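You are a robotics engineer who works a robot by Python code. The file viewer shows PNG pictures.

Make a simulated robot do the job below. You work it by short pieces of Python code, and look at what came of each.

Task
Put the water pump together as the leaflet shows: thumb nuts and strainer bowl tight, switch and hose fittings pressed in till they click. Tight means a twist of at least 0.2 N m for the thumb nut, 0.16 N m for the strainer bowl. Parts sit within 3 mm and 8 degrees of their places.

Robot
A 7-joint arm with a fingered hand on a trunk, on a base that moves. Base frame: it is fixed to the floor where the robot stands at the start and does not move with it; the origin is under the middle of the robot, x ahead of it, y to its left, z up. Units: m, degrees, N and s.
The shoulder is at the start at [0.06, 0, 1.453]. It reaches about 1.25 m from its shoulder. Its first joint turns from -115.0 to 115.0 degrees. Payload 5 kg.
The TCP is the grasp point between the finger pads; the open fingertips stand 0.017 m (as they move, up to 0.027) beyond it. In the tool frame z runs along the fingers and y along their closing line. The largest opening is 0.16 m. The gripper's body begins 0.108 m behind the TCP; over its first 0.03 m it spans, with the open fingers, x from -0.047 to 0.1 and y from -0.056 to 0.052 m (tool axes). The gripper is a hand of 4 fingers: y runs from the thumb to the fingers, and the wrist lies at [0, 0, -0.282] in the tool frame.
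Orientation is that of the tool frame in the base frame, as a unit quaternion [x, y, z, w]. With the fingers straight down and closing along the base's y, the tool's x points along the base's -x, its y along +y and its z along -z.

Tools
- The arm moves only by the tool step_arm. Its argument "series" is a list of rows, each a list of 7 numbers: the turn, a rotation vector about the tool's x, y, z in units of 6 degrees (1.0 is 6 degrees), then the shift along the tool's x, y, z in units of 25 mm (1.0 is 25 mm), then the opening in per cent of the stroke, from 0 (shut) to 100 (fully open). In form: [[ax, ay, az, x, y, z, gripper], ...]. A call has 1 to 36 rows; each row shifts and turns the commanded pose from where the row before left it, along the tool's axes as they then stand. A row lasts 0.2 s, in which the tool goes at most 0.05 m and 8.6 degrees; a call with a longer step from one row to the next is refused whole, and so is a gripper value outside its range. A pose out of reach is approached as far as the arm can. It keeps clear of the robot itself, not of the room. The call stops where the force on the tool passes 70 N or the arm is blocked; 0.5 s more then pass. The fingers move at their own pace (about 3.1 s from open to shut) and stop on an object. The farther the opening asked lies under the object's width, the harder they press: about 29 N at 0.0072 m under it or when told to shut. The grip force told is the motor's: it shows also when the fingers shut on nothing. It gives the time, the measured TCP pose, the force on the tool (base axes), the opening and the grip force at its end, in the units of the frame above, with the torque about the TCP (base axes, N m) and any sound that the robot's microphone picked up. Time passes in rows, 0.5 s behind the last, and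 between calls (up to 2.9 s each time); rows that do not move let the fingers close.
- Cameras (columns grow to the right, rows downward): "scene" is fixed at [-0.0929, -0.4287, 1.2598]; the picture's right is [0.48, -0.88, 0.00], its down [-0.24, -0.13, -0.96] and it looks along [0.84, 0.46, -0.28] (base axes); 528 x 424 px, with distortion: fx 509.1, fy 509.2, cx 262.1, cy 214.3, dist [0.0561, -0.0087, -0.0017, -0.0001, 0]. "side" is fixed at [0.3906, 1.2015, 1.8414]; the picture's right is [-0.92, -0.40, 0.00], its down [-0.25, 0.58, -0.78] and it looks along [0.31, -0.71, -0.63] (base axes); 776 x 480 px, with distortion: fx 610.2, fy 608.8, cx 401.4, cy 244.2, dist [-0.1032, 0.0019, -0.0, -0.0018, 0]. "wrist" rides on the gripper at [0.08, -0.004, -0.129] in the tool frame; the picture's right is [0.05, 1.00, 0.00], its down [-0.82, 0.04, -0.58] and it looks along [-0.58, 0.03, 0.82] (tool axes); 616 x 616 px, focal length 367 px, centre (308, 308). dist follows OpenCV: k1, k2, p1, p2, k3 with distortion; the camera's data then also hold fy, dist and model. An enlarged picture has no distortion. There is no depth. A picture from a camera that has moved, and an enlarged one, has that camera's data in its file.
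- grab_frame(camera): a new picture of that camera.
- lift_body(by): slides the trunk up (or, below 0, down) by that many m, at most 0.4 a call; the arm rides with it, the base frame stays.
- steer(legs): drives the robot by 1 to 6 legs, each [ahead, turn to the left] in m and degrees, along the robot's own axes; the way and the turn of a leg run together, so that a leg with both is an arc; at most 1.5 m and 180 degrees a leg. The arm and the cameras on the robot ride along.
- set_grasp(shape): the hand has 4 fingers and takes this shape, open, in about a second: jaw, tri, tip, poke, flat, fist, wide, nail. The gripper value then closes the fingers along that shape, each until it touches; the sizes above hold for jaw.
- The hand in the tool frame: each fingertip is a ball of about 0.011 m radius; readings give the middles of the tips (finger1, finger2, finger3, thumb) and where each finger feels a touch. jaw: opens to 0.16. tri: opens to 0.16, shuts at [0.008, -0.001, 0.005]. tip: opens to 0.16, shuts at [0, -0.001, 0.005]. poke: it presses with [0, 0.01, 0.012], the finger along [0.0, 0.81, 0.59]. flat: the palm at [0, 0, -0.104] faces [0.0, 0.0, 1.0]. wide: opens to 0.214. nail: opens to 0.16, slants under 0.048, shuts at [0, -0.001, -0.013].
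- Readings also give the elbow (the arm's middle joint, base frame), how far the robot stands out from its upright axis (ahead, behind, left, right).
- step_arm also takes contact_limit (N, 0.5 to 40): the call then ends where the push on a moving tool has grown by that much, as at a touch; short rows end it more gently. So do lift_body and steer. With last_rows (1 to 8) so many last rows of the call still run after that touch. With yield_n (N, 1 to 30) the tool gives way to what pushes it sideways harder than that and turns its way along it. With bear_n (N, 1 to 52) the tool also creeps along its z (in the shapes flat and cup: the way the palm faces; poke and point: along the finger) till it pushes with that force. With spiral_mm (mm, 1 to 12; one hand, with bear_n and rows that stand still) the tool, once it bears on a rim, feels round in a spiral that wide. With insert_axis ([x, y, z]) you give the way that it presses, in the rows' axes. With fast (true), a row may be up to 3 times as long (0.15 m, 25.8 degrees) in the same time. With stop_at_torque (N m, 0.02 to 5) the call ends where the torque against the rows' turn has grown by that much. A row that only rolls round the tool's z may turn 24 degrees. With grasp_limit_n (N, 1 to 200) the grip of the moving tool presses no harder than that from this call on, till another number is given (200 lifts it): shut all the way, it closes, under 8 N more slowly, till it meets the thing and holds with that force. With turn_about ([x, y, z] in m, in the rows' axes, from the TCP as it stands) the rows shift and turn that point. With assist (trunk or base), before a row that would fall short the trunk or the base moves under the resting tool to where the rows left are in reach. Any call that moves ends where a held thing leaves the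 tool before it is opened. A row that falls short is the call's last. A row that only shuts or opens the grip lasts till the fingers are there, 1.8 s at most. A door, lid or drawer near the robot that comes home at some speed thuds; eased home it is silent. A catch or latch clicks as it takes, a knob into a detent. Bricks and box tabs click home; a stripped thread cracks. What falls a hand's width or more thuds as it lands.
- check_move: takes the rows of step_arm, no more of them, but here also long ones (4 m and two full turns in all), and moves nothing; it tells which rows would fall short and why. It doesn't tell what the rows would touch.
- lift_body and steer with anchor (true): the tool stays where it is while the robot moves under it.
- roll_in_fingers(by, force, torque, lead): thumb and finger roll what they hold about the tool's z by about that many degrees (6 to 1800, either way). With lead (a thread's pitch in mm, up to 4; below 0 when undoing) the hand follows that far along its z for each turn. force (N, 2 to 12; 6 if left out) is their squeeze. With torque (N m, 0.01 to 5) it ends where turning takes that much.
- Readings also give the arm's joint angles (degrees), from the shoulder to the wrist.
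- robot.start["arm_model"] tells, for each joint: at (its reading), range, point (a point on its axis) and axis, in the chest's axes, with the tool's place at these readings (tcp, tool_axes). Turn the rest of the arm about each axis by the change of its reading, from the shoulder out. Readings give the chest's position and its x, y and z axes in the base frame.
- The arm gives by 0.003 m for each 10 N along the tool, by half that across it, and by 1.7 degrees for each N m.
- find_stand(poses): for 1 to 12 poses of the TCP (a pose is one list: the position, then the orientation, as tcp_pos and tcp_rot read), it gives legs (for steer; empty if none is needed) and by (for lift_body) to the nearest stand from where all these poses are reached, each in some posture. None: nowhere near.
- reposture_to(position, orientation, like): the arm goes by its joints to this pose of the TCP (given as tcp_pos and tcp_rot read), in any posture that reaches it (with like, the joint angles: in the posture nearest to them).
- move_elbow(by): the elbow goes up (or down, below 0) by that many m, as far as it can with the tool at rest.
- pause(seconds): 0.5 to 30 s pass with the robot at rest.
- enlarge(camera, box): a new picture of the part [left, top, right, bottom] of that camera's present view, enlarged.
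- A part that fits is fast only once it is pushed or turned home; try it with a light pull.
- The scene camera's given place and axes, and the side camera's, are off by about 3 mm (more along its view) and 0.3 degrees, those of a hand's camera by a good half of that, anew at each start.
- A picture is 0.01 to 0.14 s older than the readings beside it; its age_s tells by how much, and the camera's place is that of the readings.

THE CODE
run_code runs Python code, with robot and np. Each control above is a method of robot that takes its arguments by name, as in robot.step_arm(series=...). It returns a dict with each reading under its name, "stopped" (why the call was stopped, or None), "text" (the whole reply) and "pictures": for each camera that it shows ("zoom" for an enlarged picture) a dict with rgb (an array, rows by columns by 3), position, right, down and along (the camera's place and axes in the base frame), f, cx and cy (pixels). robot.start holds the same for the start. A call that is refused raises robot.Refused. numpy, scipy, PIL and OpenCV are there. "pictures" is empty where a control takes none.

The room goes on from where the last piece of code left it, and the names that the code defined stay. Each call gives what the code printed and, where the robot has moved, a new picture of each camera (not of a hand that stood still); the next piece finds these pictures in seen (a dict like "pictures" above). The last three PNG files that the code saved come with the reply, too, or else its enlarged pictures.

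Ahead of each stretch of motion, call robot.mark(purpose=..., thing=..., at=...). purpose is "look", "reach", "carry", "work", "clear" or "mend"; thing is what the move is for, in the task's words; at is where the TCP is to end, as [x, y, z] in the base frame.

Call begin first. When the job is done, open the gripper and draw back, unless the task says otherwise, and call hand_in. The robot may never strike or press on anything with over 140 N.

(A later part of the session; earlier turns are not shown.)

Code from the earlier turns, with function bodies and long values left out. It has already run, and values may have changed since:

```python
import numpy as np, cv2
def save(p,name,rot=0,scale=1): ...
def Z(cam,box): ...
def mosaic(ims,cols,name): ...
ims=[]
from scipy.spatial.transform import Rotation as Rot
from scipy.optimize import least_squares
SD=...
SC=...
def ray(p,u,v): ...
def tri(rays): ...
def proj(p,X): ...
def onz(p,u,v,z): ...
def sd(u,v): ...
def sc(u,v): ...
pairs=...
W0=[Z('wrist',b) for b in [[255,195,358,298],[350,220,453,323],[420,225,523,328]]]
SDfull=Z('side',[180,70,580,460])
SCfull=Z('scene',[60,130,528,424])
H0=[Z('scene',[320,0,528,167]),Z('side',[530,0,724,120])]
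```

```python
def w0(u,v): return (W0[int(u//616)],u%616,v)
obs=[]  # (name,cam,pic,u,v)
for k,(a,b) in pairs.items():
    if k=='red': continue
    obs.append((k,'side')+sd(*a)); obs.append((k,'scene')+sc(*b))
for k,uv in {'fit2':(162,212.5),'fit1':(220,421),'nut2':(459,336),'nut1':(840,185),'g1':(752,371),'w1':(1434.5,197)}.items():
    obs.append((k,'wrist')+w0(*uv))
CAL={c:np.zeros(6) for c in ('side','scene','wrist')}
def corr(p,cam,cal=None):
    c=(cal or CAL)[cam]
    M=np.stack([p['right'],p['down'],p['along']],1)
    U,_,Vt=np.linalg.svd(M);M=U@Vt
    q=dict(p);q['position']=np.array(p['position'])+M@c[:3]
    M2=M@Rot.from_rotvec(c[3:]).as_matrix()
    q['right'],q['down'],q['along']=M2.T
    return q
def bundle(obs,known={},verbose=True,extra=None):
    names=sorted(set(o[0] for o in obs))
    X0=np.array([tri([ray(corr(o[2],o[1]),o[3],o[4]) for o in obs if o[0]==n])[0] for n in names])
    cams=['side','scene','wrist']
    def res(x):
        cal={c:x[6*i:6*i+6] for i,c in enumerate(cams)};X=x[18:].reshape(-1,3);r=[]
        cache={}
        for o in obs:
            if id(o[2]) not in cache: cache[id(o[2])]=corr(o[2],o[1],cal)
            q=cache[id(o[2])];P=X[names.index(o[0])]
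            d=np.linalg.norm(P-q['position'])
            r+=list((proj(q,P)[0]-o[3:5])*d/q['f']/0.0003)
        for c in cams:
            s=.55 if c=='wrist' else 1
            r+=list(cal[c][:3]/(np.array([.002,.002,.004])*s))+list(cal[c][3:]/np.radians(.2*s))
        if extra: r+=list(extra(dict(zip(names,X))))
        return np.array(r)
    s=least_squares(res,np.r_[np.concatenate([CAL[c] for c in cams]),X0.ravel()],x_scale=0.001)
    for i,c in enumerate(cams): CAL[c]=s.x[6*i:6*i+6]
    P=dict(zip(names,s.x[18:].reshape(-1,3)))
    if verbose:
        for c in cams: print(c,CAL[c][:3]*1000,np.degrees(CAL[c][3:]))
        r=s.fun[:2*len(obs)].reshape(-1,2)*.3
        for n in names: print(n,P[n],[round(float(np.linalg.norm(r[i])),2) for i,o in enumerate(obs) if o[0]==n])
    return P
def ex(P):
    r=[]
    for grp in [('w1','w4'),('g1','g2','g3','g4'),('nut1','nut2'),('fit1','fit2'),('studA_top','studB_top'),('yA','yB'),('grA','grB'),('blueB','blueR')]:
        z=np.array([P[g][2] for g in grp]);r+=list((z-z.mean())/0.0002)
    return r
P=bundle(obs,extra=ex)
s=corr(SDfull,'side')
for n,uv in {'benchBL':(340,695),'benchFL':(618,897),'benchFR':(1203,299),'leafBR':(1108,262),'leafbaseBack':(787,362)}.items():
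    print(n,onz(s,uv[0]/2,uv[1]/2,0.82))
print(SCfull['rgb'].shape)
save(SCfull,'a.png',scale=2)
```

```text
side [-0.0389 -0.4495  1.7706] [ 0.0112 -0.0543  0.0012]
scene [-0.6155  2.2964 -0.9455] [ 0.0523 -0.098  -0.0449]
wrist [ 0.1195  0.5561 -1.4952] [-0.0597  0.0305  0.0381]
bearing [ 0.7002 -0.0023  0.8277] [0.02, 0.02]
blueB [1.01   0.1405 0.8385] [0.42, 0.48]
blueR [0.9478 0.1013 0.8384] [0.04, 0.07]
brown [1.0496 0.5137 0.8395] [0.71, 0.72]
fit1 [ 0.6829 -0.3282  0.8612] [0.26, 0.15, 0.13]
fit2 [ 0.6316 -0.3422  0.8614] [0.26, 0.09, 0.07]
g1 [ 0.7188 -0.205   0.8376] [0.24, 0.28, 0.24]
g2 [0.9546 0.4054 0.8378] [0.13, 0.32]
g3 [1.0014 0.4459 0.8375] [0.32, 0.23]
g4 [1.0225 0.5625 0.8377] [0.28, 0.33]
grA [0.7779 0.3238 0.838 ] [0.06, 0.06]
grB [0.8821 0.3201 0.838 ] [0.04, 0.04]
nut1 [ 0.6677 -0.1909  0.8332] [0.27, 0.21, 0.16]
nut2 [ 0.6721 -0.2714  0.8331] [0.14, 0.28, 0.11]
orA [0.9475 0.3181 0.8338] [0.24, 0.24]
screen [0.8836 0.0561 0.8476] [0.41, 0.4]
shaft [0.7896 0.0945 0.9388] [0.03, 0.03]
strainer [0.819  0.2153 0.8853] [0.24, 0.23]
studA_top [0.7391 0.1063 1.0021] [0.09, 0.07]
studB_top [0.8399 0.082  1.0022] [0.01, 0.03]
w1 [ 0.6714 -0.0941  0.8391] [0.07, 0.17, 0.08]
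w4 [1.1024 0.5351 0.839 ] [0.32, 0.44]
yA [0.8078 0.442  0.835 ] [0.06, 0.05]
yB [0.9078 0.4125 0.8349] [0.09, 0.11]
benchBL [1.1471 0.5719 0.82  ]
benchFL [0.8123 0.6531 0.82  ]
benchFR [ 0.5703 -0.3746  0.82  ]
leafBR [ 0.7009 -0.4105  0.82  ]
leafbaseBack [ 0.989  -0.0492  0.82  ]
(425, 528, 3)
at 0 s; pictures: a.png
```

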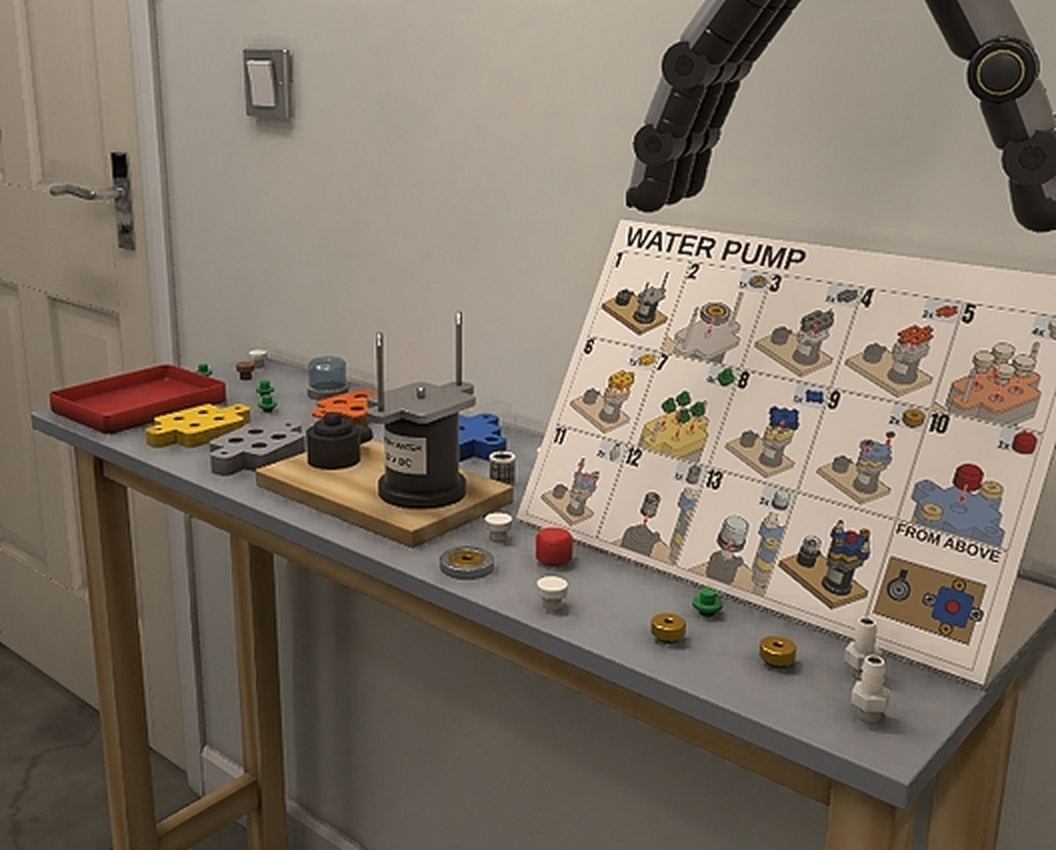

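```python
from PIL import ImageDraw
TH=np.radians(-13.5); U=np.array([np.cos(TH),np.sin(TH),0]); V=np.array([-np.sin(TH),np.cos(TH),0]); O=np.array([0.7896,0.0945,0])
def tob(X): X=np.array(X)-O; return np.array([X@U,X@V,X[2]])
def frb(u,v,z): return O+u*U+v*V+np.array([0,0,z])
def s2(uv): return ray(corr(SDfull,'side'),uv[0]/2,uv[1]/2)
def c2(uv): return ray(corr(SCfull,'scene'),uv[0]/2,uv[1]/2)
for n,a,b in [('leafTL',(813,175),(620,220)),('leafBR',(1108,262),(988,682)),('benchFR',(1203,299),(906,787)),('benchFL',(618,897),(33,414)),('boardFR',(984,469),(414,530)),('boardFL',(863,585),(257,471))]:
    x,e=tri([s2(a),c2(b)]);print(n,x,tob(x),np.round(e,1))
print('leafBL',tob(onz(corr(SC[3],'scene'),258,138,0.822)))
P['w2']=onz(corr(SC[3],'scene'),210.5,136,0.839)
P['w3']=onz(corr(SD[2],'side'),273,582-481,0.839)
P['red']=tri([ray(corr(SC[3],'scene'),357,176),ray(corr(W0[2],'wrist'),1485-1232,472)])[0]
P['bowl']=tri([ray(corr(SC[1],'scene'),708-528,170),ray(corr(SD[1],'side'),890-776,228)])[0]
for n,x in P.items(): print(n,x,tob(x))
def rawcam(cam):
    return {k:v for k,v in robot.start['pictures'][cam].items()}
def rawproj(p,X):
    X=np.atleast_2d(X)-np.array(p['position']);z=X@p['along'];x=X@p['right']/z;y=X@p['down']/z
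    if 'dist' in p:
        k1,k2,p1,p2,k3=p['dist'];r2=x*x+y*y;f=1+k1*r2+k2*r2*r2
        x,y=x*f+2*p1*x*y+p2*(r2+2*x*x),y*f+p1*(r2+2*y*y)+2*p2*x*y
    return np.stack([p['cx']+p['f']*x,p['cy']+p.get('fy',p['f'])*y],-1)
def look(cam,X,half=0.04):
    p=robot.grab_frame(camera=cam)['pictures'][cam]
    q=corr(p,cam);uv=rawproj(q,X)[0];d=(np.array(X)-q['position'])@q['along']
    H,W=p['rgb'].shape[:2];h=max(half*p['f']/d,H/12);w=h*W/H
    cu=np.clip(uv[0],w,W-w);cv=np.clip(uv[1],h,H-h)
    return Z(cam,[round(cu-w),round(cv-h),round(cu+w),round(cv+h)])
def warp(q,C,a,b,half,px=600):
    g=(np.arange(px)+.5)/px*2*half-half
    A,B=np.meshgrid(g,g)
    X=np.array(C)+A.reshape(-1,1)*a-B.reshape(-1,1)*b
    uv=(proj(q,X)-0.5*0).astype(np.float32).reshape(px,px,2)
    return cv2.remap(q['rgb'],uv[...,0],uv[...,1],cv2.INTER_CUBIC)
def grid(im,half,step=0.005,lab=(0,0),col=(0,255,255)):
    im=im.copy();px=im.shape[0];n=int(half/step)
    ov=im.copy()
    for k in range(-n,n+1):
        c=int(round((k*step+half)/(2*half)*px-.5))
        cv2.line(ov,(c,0),(c,px),col if k else (255,0,0),1);cv2.line(ov,(0,c),(px,c),col if k else (255,0,0),1)
    im=cv2.addWeighted(ov,.35,im,.65,0)
    for k in range(-n,n+1):
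        c=int(round((k*step+half)/(2*half)*px-.5))
        if k%2==0:
            cv2.putText(im,'%g'%round(lab[0]*1000+k*step*1000,1),(c+2,px-4),0,.4,(255,255,0),1)
            cv2.putText(im,'%g'%round(lab[1]*1000-k*step*1000,1),(2,c-2),0,.4,(255,255,0),1)
    return im
def prof(cam,X,zc,half=0.025,px=500,p=None):
    C=np.array([X[0],X[1],zc]);q=corr(p or look(cam,C,half),cam)
    d=C-q['position'];d[2]=0;d/=np.linalg.norm(d);a=np.array([d[1],-d[0],0])
    return grid(warp(q,C,a,np.array([0,0,1.]),half,px),half,lab=(0,zc))
def top(cam,X,half=0.025,px=500,p=None,step=0.005):
    q=corr(p or look(cam,X,half),cam)
    return grid(warp(q,X,-V,U,half,px),half,step)
mosaic([prof('scene',P[n],0.835) for n in ['bearing','w1','g1','nut1','red']]+[prof('scene',P['fit2'],0.84)],3,'a.png')
mosaic([prof('scene',P['screen'],0.835),prof('scene',P['bowl'],0.84,0.035),prof('scene',P['strainer'],0.87,0.035),prof('scene',P['shaft'],0.935),prof('scene',P['studA_top'],0.99),prof('scene',P['studA_top'],0.94)],3,'b.png')
```

```text
leafTL [ 0.947  -0.0347  1.0838] [ 0.1832 -0.0889  1.0838] [0.4 0.4]
leafBR [ 0.7012 -0.4075  0.8245] [ 0.0312 -0.5087  0.8245] [2.5 2.5]
benchFR [ 0.5698 -0.3764  0.8172] [-0.1038 -0.5092  0.8172] [1.6 1.6]
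benchFL [0.8158 0.6496 0.8156] [-0.1041  0.5458  0.8156] [1.7 1.7]
boardFR [0.7111 0.0572 0.8348] [-0.0676 -0.0546  0.8348] [1.2 1.2]
boardFL [0.7613 0.2682 0.8346] [-0.0681  0.1623  0.8346] [0.3 0.3]
leafBL [ 0.0355 -0.0871  0.822 ]
bearing [ 0.7002 -0.0023  0.8277] [-0.0643 -0.115   0.8277]
blueB [1.01   0.1405 0.8385] [0.2036 0.0962 0.8385]
blueR [0.9478 0.1013 0.8384] [0.1523 0.0435 0.8384]
brown [1.0496 0.5137 0.8395] [0.155  0.4684 0.8395]
fit1 [ 0.6829 -0.3282  0.8612] [-0.0051 -0.436   0.8612]
fit2 [ 0.6316 -0.3422  0.8614] [-0.0517 -0.4616  0.8614]
g1 [ 0.7188 -0.205   0.8376] [ 0.001  -0.3078  0.8376]
g2 [0.9546 0.4054 0.8378] [0.0878 0.3408 0.8378]
g3 [1.0014 0.4459 0.8375] [0.1239 0.3911 0.8375]
g4 [1.0225 0.5625 0.8377] [0.1172 0.5095 0.8377]
grA [0.7779 0.3238 0.838 ] [-0.0649  0.2203  0.838 ]
grB [0.8821 0.3201 0.838 ] [0.0373 0.241  0.838 ]
nut1 [ 0.6677 -0.1909  0.8332] [-0.0519 -0.306   0.8332]
nut2 [ 0.6721 -0.2714  0.8331] [-0.0288 -0.3832  0.8331]
orA [0.9475 0.3181 0.8338] [0.1013 0.2543 0.8338]
screen [0.8836 0.0561 0.8476] [ 0.1004 -0.0154  0.8476]
shaft [0.7896 0.0945 0.9388] [ 0.     -0.      0.9388]
strainer [0.819  0.2153 0.8853] [0.0003 0.1244 0.8853]
studA_top [0.7391 0.1063 1.0021] [-0.0519 -0.0003  1.0021]
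studB_top [0.8399 0.082  1.0022] [ 0.0518 -0.0004  1.0022]
w1 [ 0.6714 -0.0941  0.8391] [-0.071  -0.211   0.8391]
w4 [1.1024 0.5351 0.839 ] [0.2013 0.5015 0.839 ]
yA [0.8078 0.442  0.835 ] [-0.0634  0.3422  0.835 ]
yB [0.9078 0.4125 0.8349] [0.0407 0.3368 0.8349]
w2 [ 0.7625 -0.0005  0.839 ] [-0.0041 -0.0986  0.839 ]
w3 [0.945  0.0342 0.839 ] [ 0.1652 -0.0224  0.839 ]
red [ 0.7479 -0.0608  0.8434] [-0.0043 -0.1608  0.8434]
bowl [1.0445 0.3809 0.8621] [0.181  0.338  0.8621]
at 0 s; pictures: a.png, b.png
```

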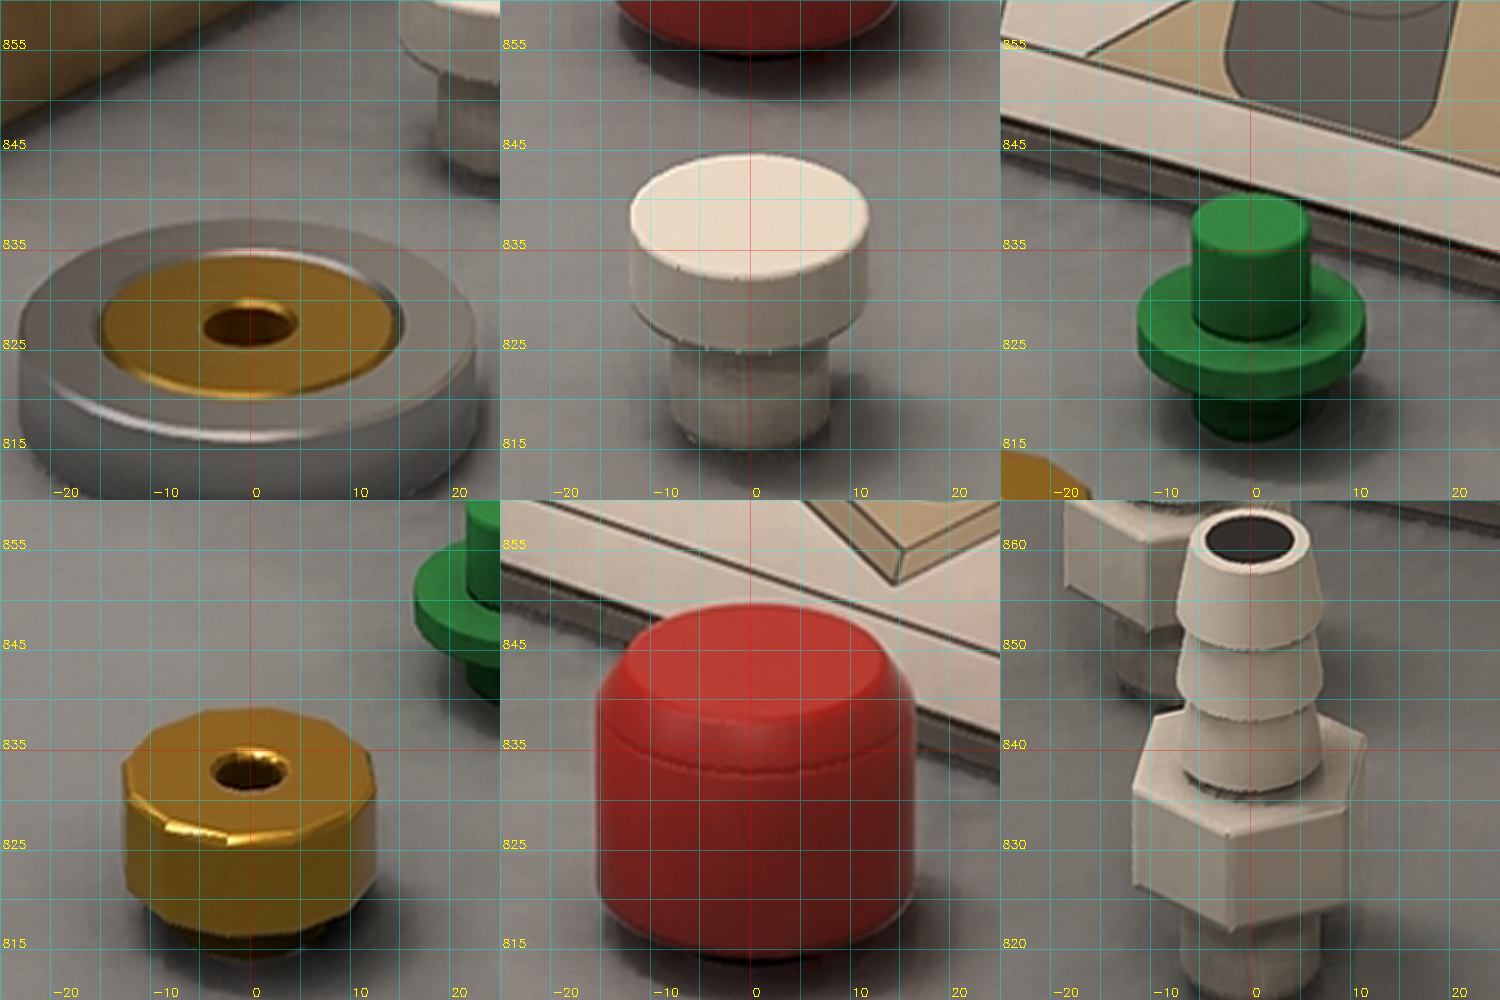

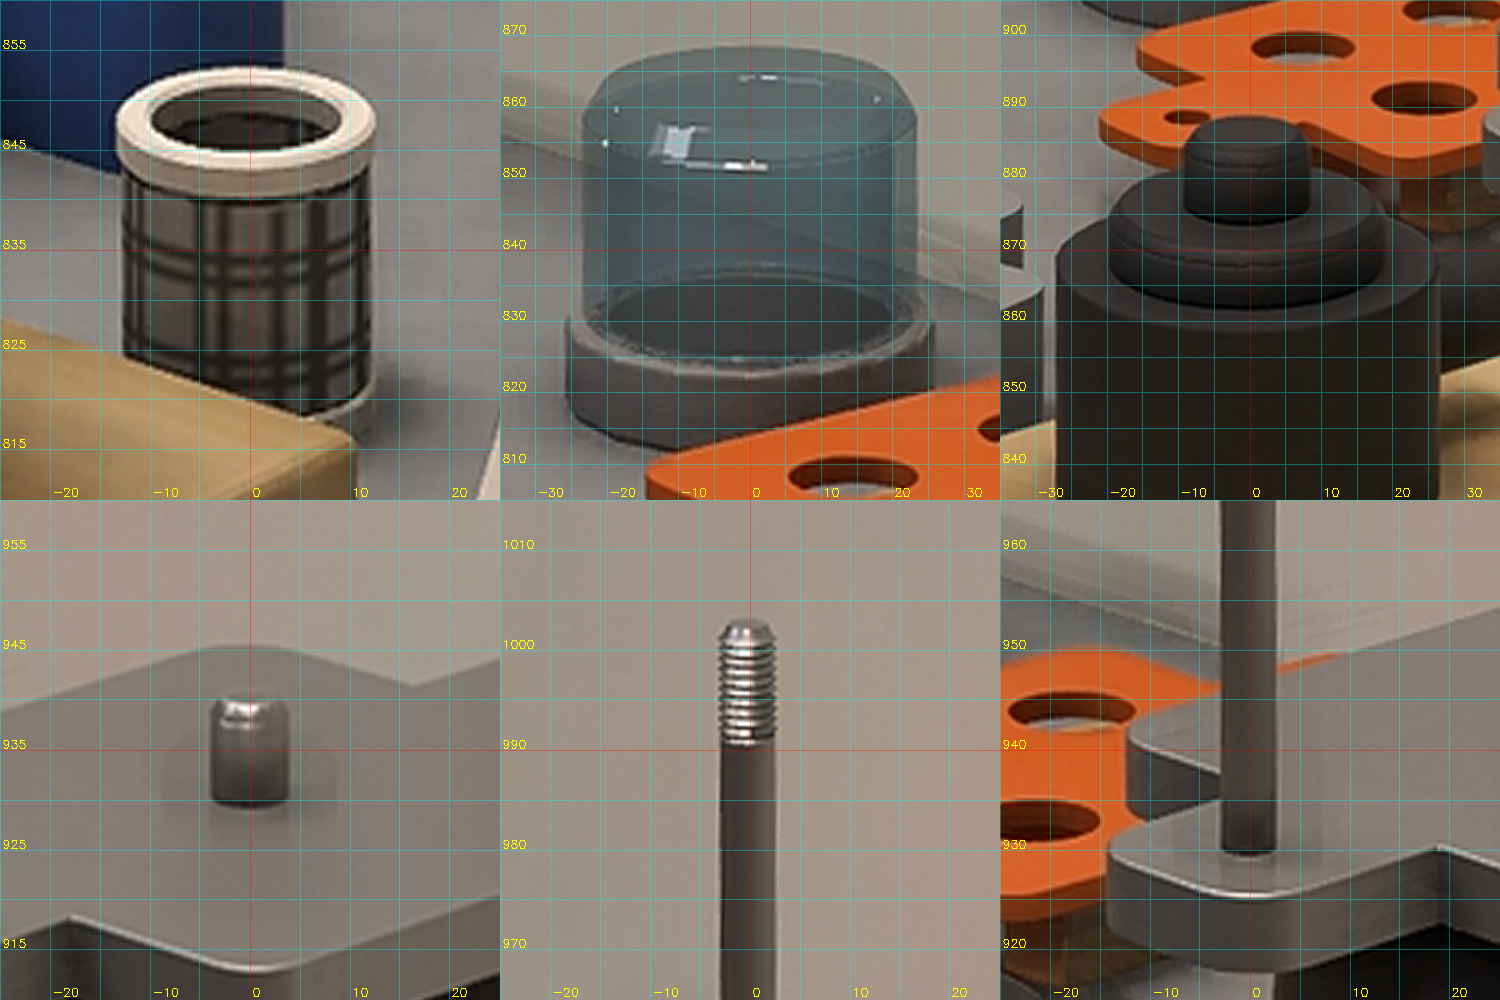

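```python
P['grey']=(P['grA']+P['grB'])/2;P['yellow']=(P['yA']+P['yB'])/2
P['orB']=onz(corr(SD[1],'side'),1016-776,129,P['orA'][2]);P['orange']=(P['orA']+P['orB'])/2
P['blueA']=onz(corr(SD[2],'side'),223,778-481,0.8384);P['blue']=(P['blueA']+P['blueB'])/2
for n in ['grey','yellow','orange','blue','orA','orB','blueA','blueB']: print(n,tob(P[n]))
mosaic([top('side',P[n],0.075,750) for n in ['grey','orange','yellow','blue']],2,'a.png')
mosaic([prof('scene',P['orange'],0.83,0.07,750),prof('scene',P['grey'],0.83,0.07,750),top('side',[0.7896,0.0945,0.9305],0.075,750),prof('side',P['strainer'],0.87,0.04,750)],2,'b.png')
```

```text
grey [-0.0138  0.2306  0.838 ]
yellow [-0.0113  0.3395  0.835 ]
orange [0.153  0.2509 0.8338]
blue [0.1515 0.0958 0.8385]
orA [0.1013 0.2543 0.8338]
orB [0.2047 0.2475 0.8338]
blueA [0.0994 0.0954 0.8384]
blueB [0.2036 0.0962 0.8385]
at 0 s; pictures: a.png, b.png
```

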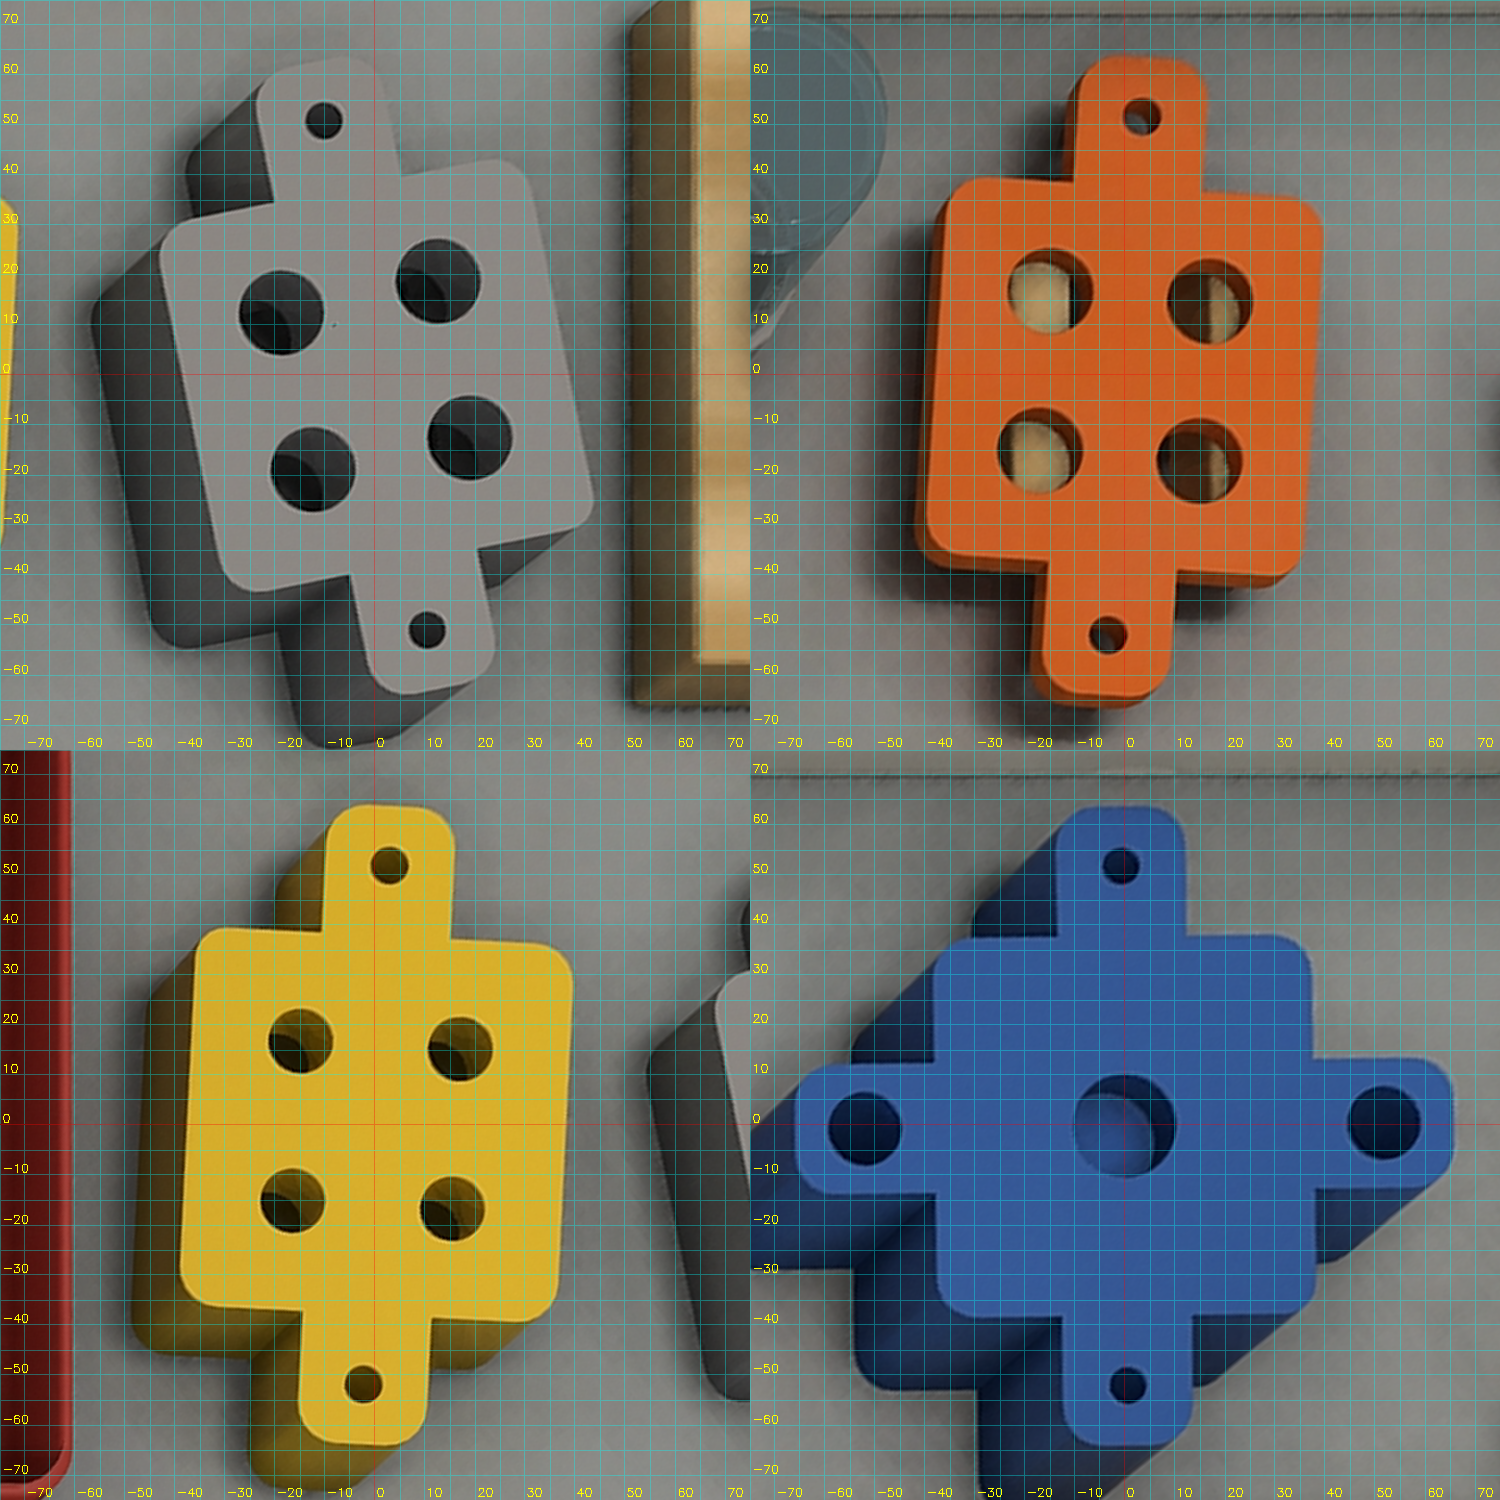

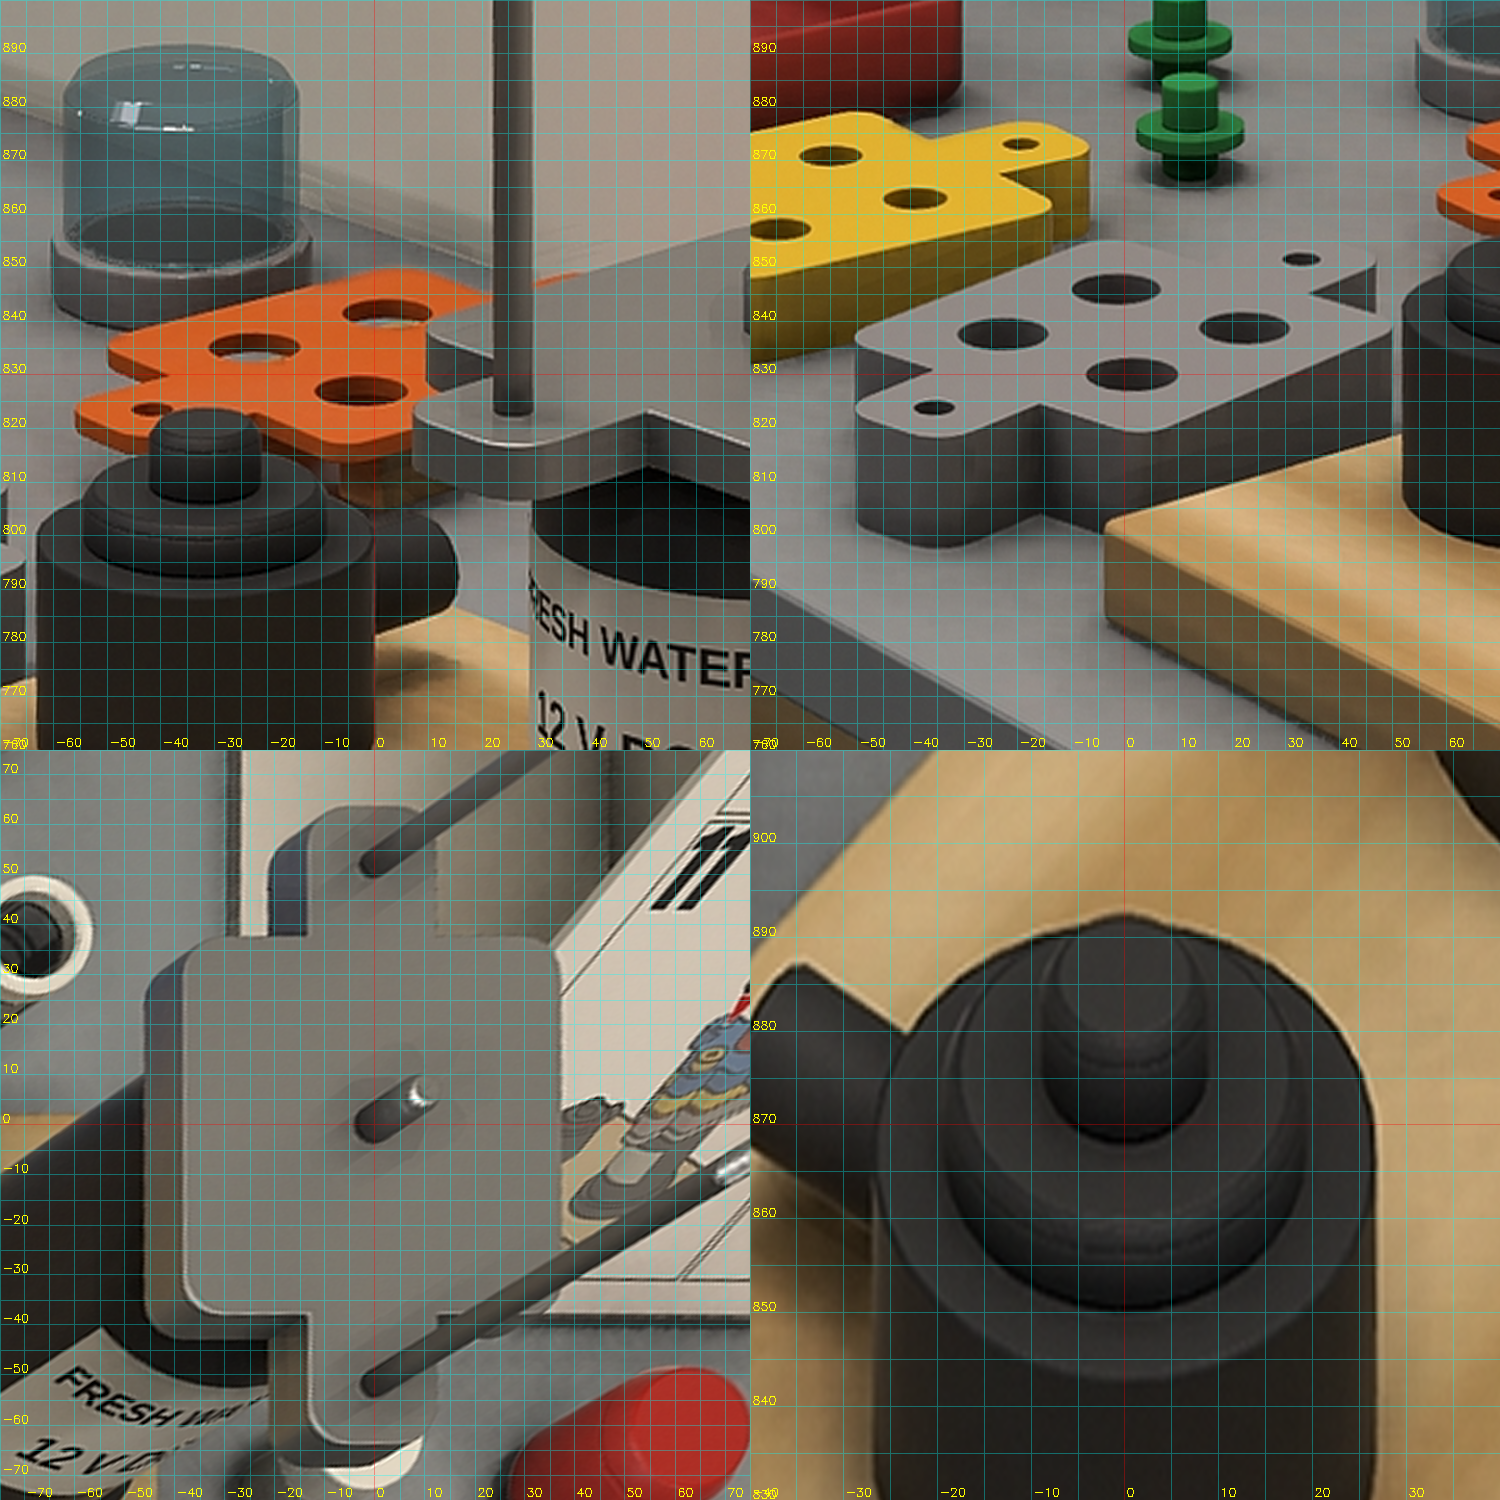

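```python
ST=robot.start
def Rm(s): return Rot.from_quat(s['tcp_rot']).as_matrix()
def handview(cam,s,plane='yz',off=0,half=0.12,zc=-0.08,px=720,p=None,step=0.01):
    R=Rm(s);T=np.array(s['tcp_pos'])
    if plane=='yz': a=R[:,1];C=T+R[:,0]*off+R[:,2]*zc
    else: a=R[:,0];C=T+R[:,1]*off+R[:,2]*zc
    q=corr(p or look(cam,C,half*1.1),cam)
    return grid(warp(q,C,a,-R[:,2],half,px),half,step,lab=(0,-zc))
mosaic([handview('scene',ST,'yz',0.03),handview('scene',ST,'yz',0.0),handview('side',ST,'xz',0.07),handview('side',ST,'xz',0.0,zc=-0.15)],2,'a.png')
sw=[Z('side',[130,165,260,245]),Z('scene',[135,55,223,125])]
mosaic([p['rgb'] for p in sw],2,'b.png')
mosaic([top('side',frb(0,0.12,0.8345),0.08,800),top('side',frb(0,-0.02,0.8345),0.08,800),top('side',frb(0.18,0.5,0.8185),0.08,800),top('side',frb(0.15,-0.03,0.8185),0.1,800)],2,'c.png')
```

```text
at 0 s; pictures: a.png, b.png, c.png
```

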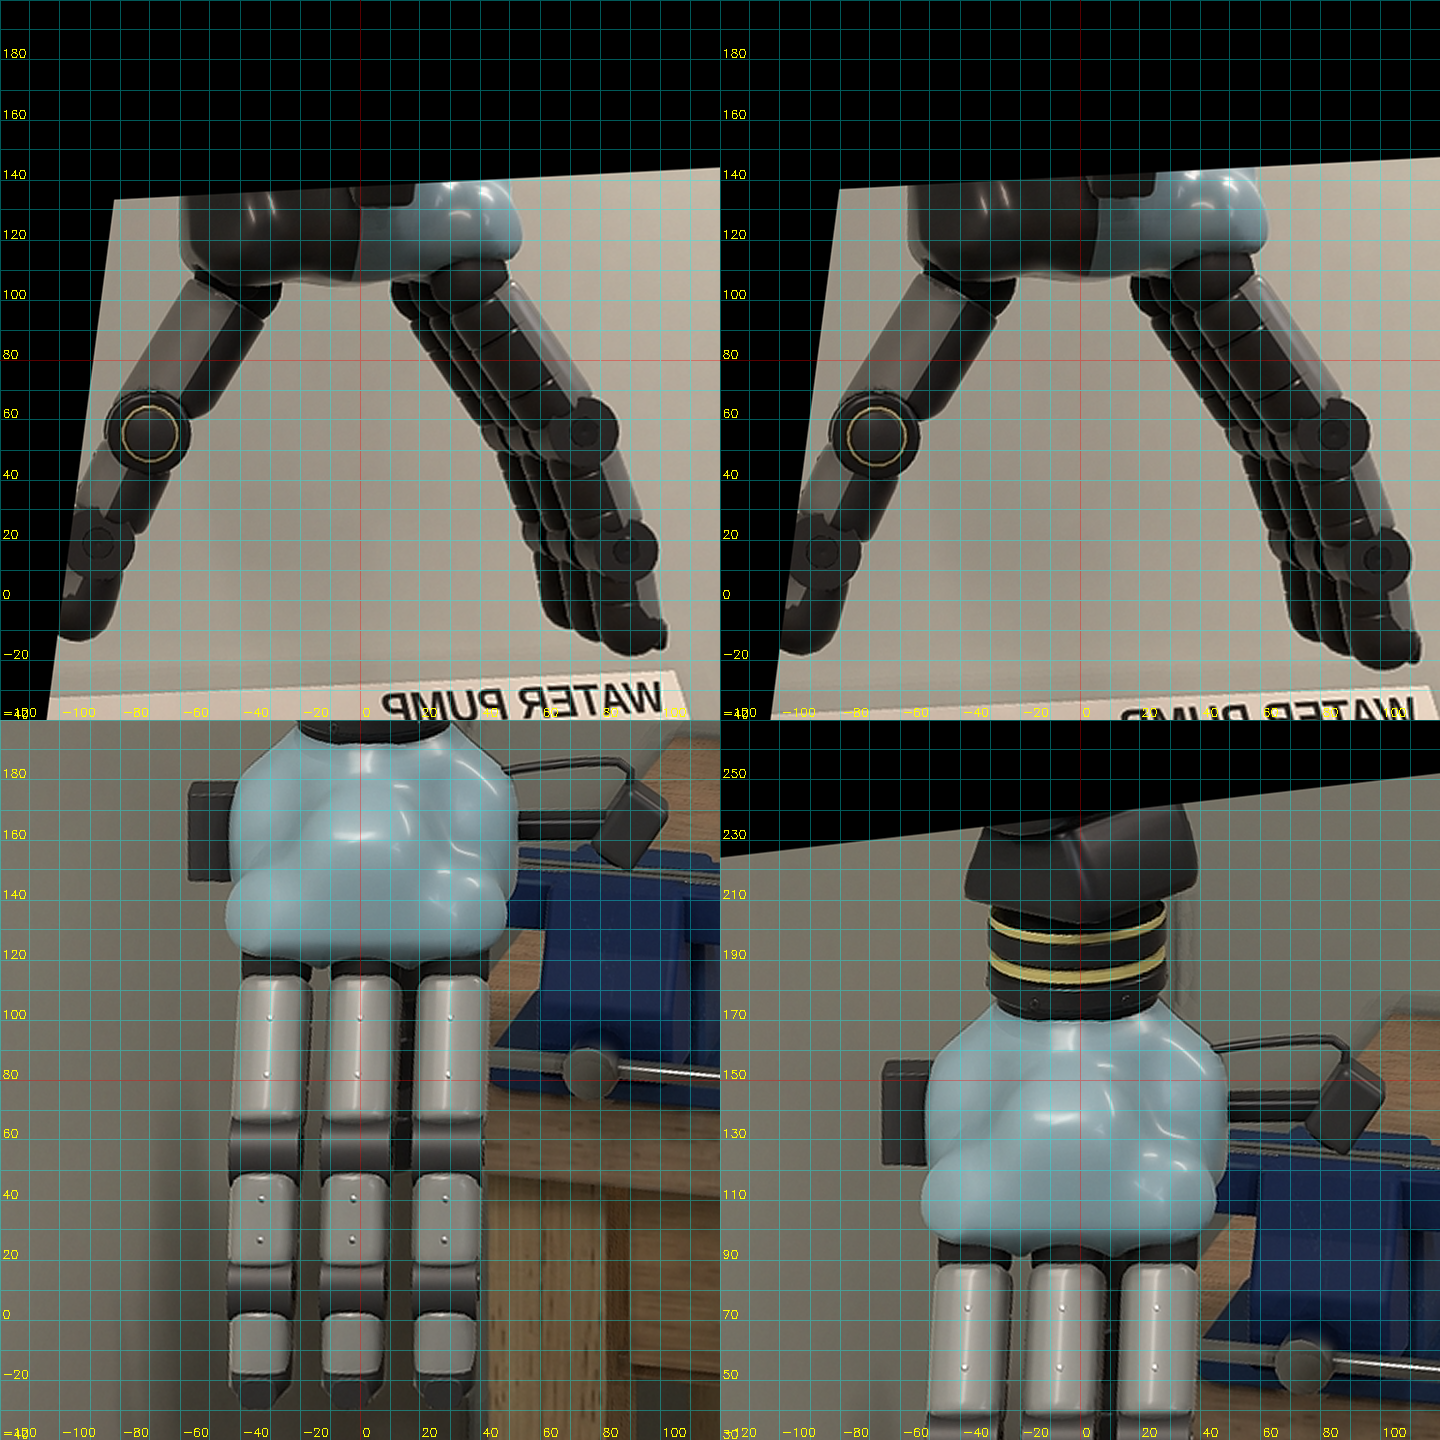

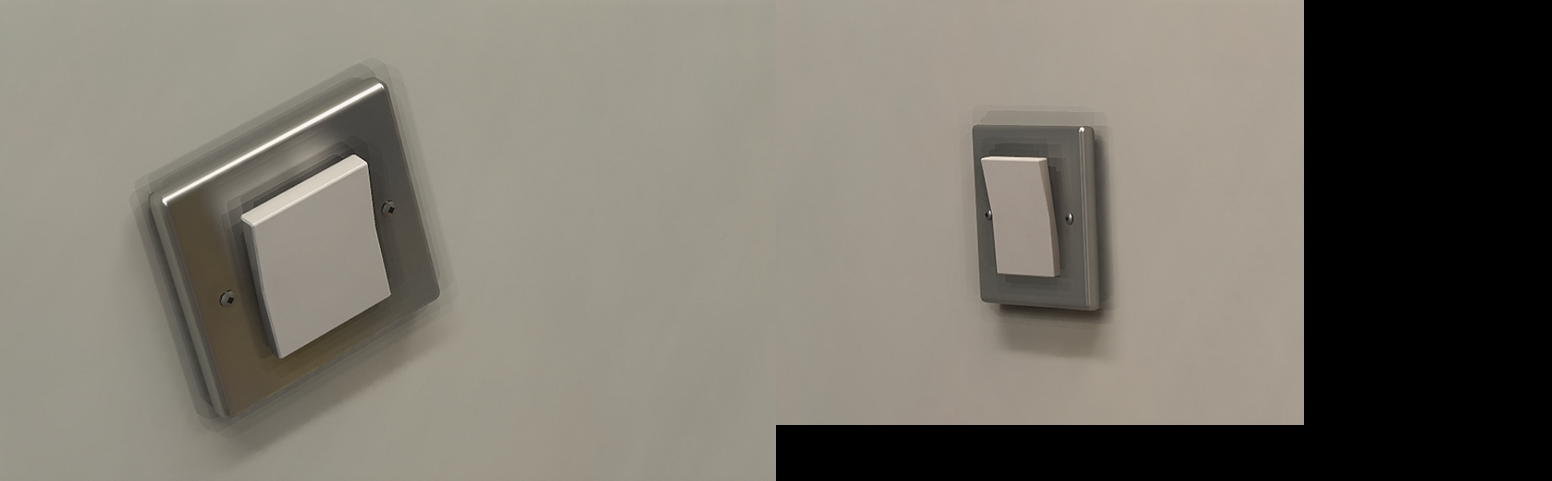

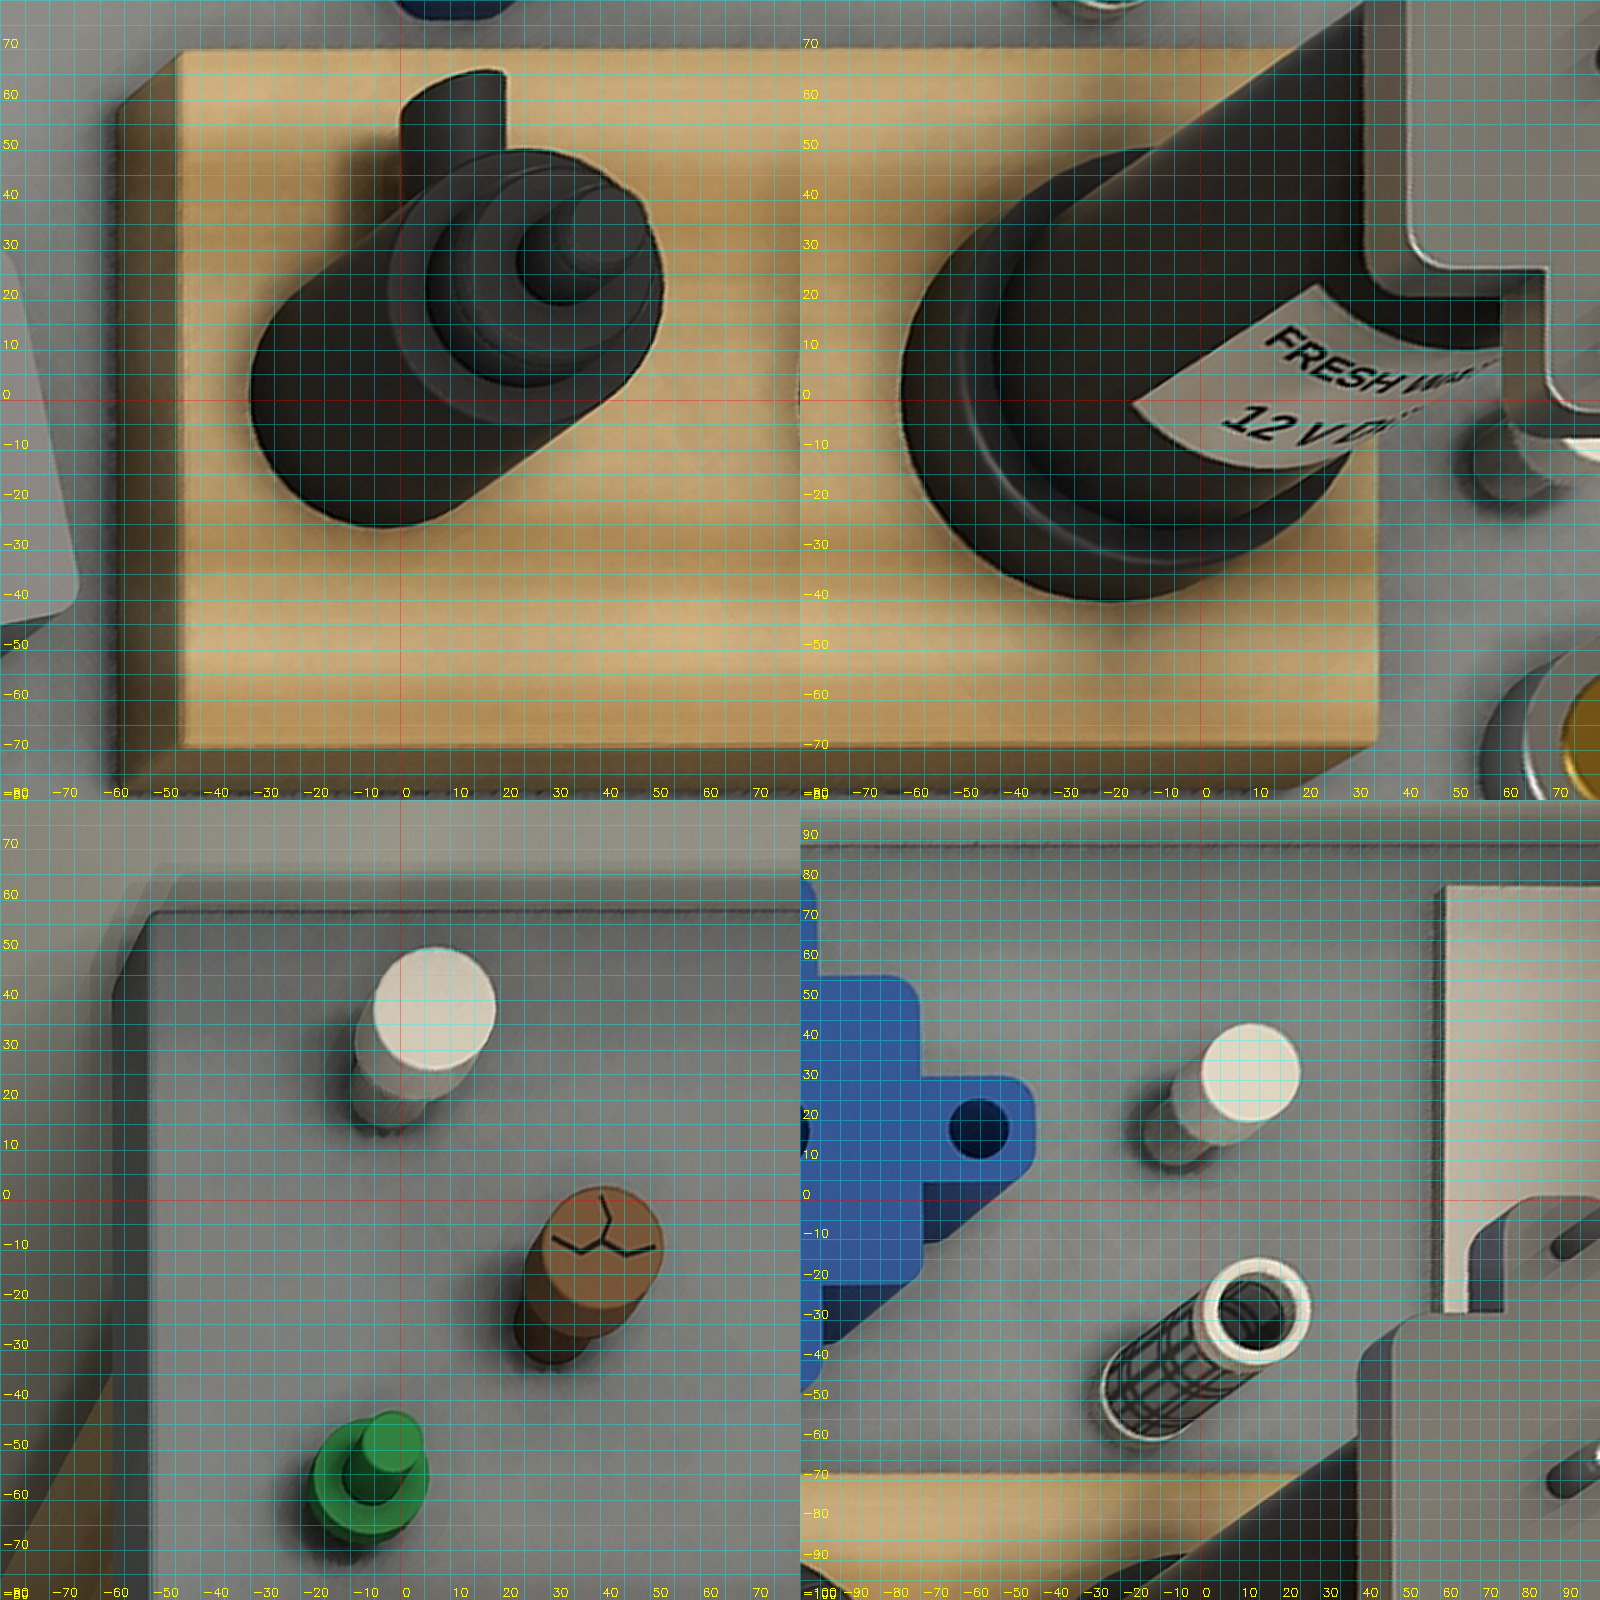

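```python
for a,b in [((227,299),(988-776,215)),((389,209),(1069-776,218))]:
    x,e=tri([ray(corr(sw[0],'side'),*a),ray(corr(sw[1],'scene'),*b)]);print(tob(x),e)
def Rdown(psi,tilt=0,tdir=0):
    # psi: yaw from bench default (tool x to -U, y to +V); tilt: hand body leans toward bench direction tdir (deg, 0=+U,180=-U)
    R0=np.stack([-U,V,[0,0,-1]],1)
    R=Rot.from_euler('z',psi,degrees=True).as_matrix()@R0
    if tilt:
        d=np.cos(np.radians(tdir))*U+np.sin(np.radians(tdir))*V
        R=Rot.from_rotvec(np.cross([0,0,1],d)*np.radians(tilt)).as_matrix()@R
    return R
def pose(X,R): return [float(x) for x in X]+[float(x) for x in Rot.from_matrix(R).as_quat()]
print(robot.find_stand(poses=[pose(P[n],Rdown(0)) for n in ['w4','g4','bowl','fit2','bearing','blue']]+[pose([0.79,0.094,1.08],Rdown(0))])['text'])
print(tob([0,0,0]),tob([0.276,0.231,0]))
```

```text
[0.2312 0.5309 1.191 ] [np.float64(0.1424015261281671), np.float64(0.14240152612847226)]
[0.231  0.4687 1.1912] [np.float64(0.13049863845347365), np.float64(0.13049863845305013)]
legs: [[0.0, 31.0], [0.4373, 0.0], [0.0, -31.0]]
by: -0.1
[-0.7457 -0.2762  0.    ] [-0.5313  0.0128  0.    ]
at 0 s; pictures: scene, wrist, side
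```

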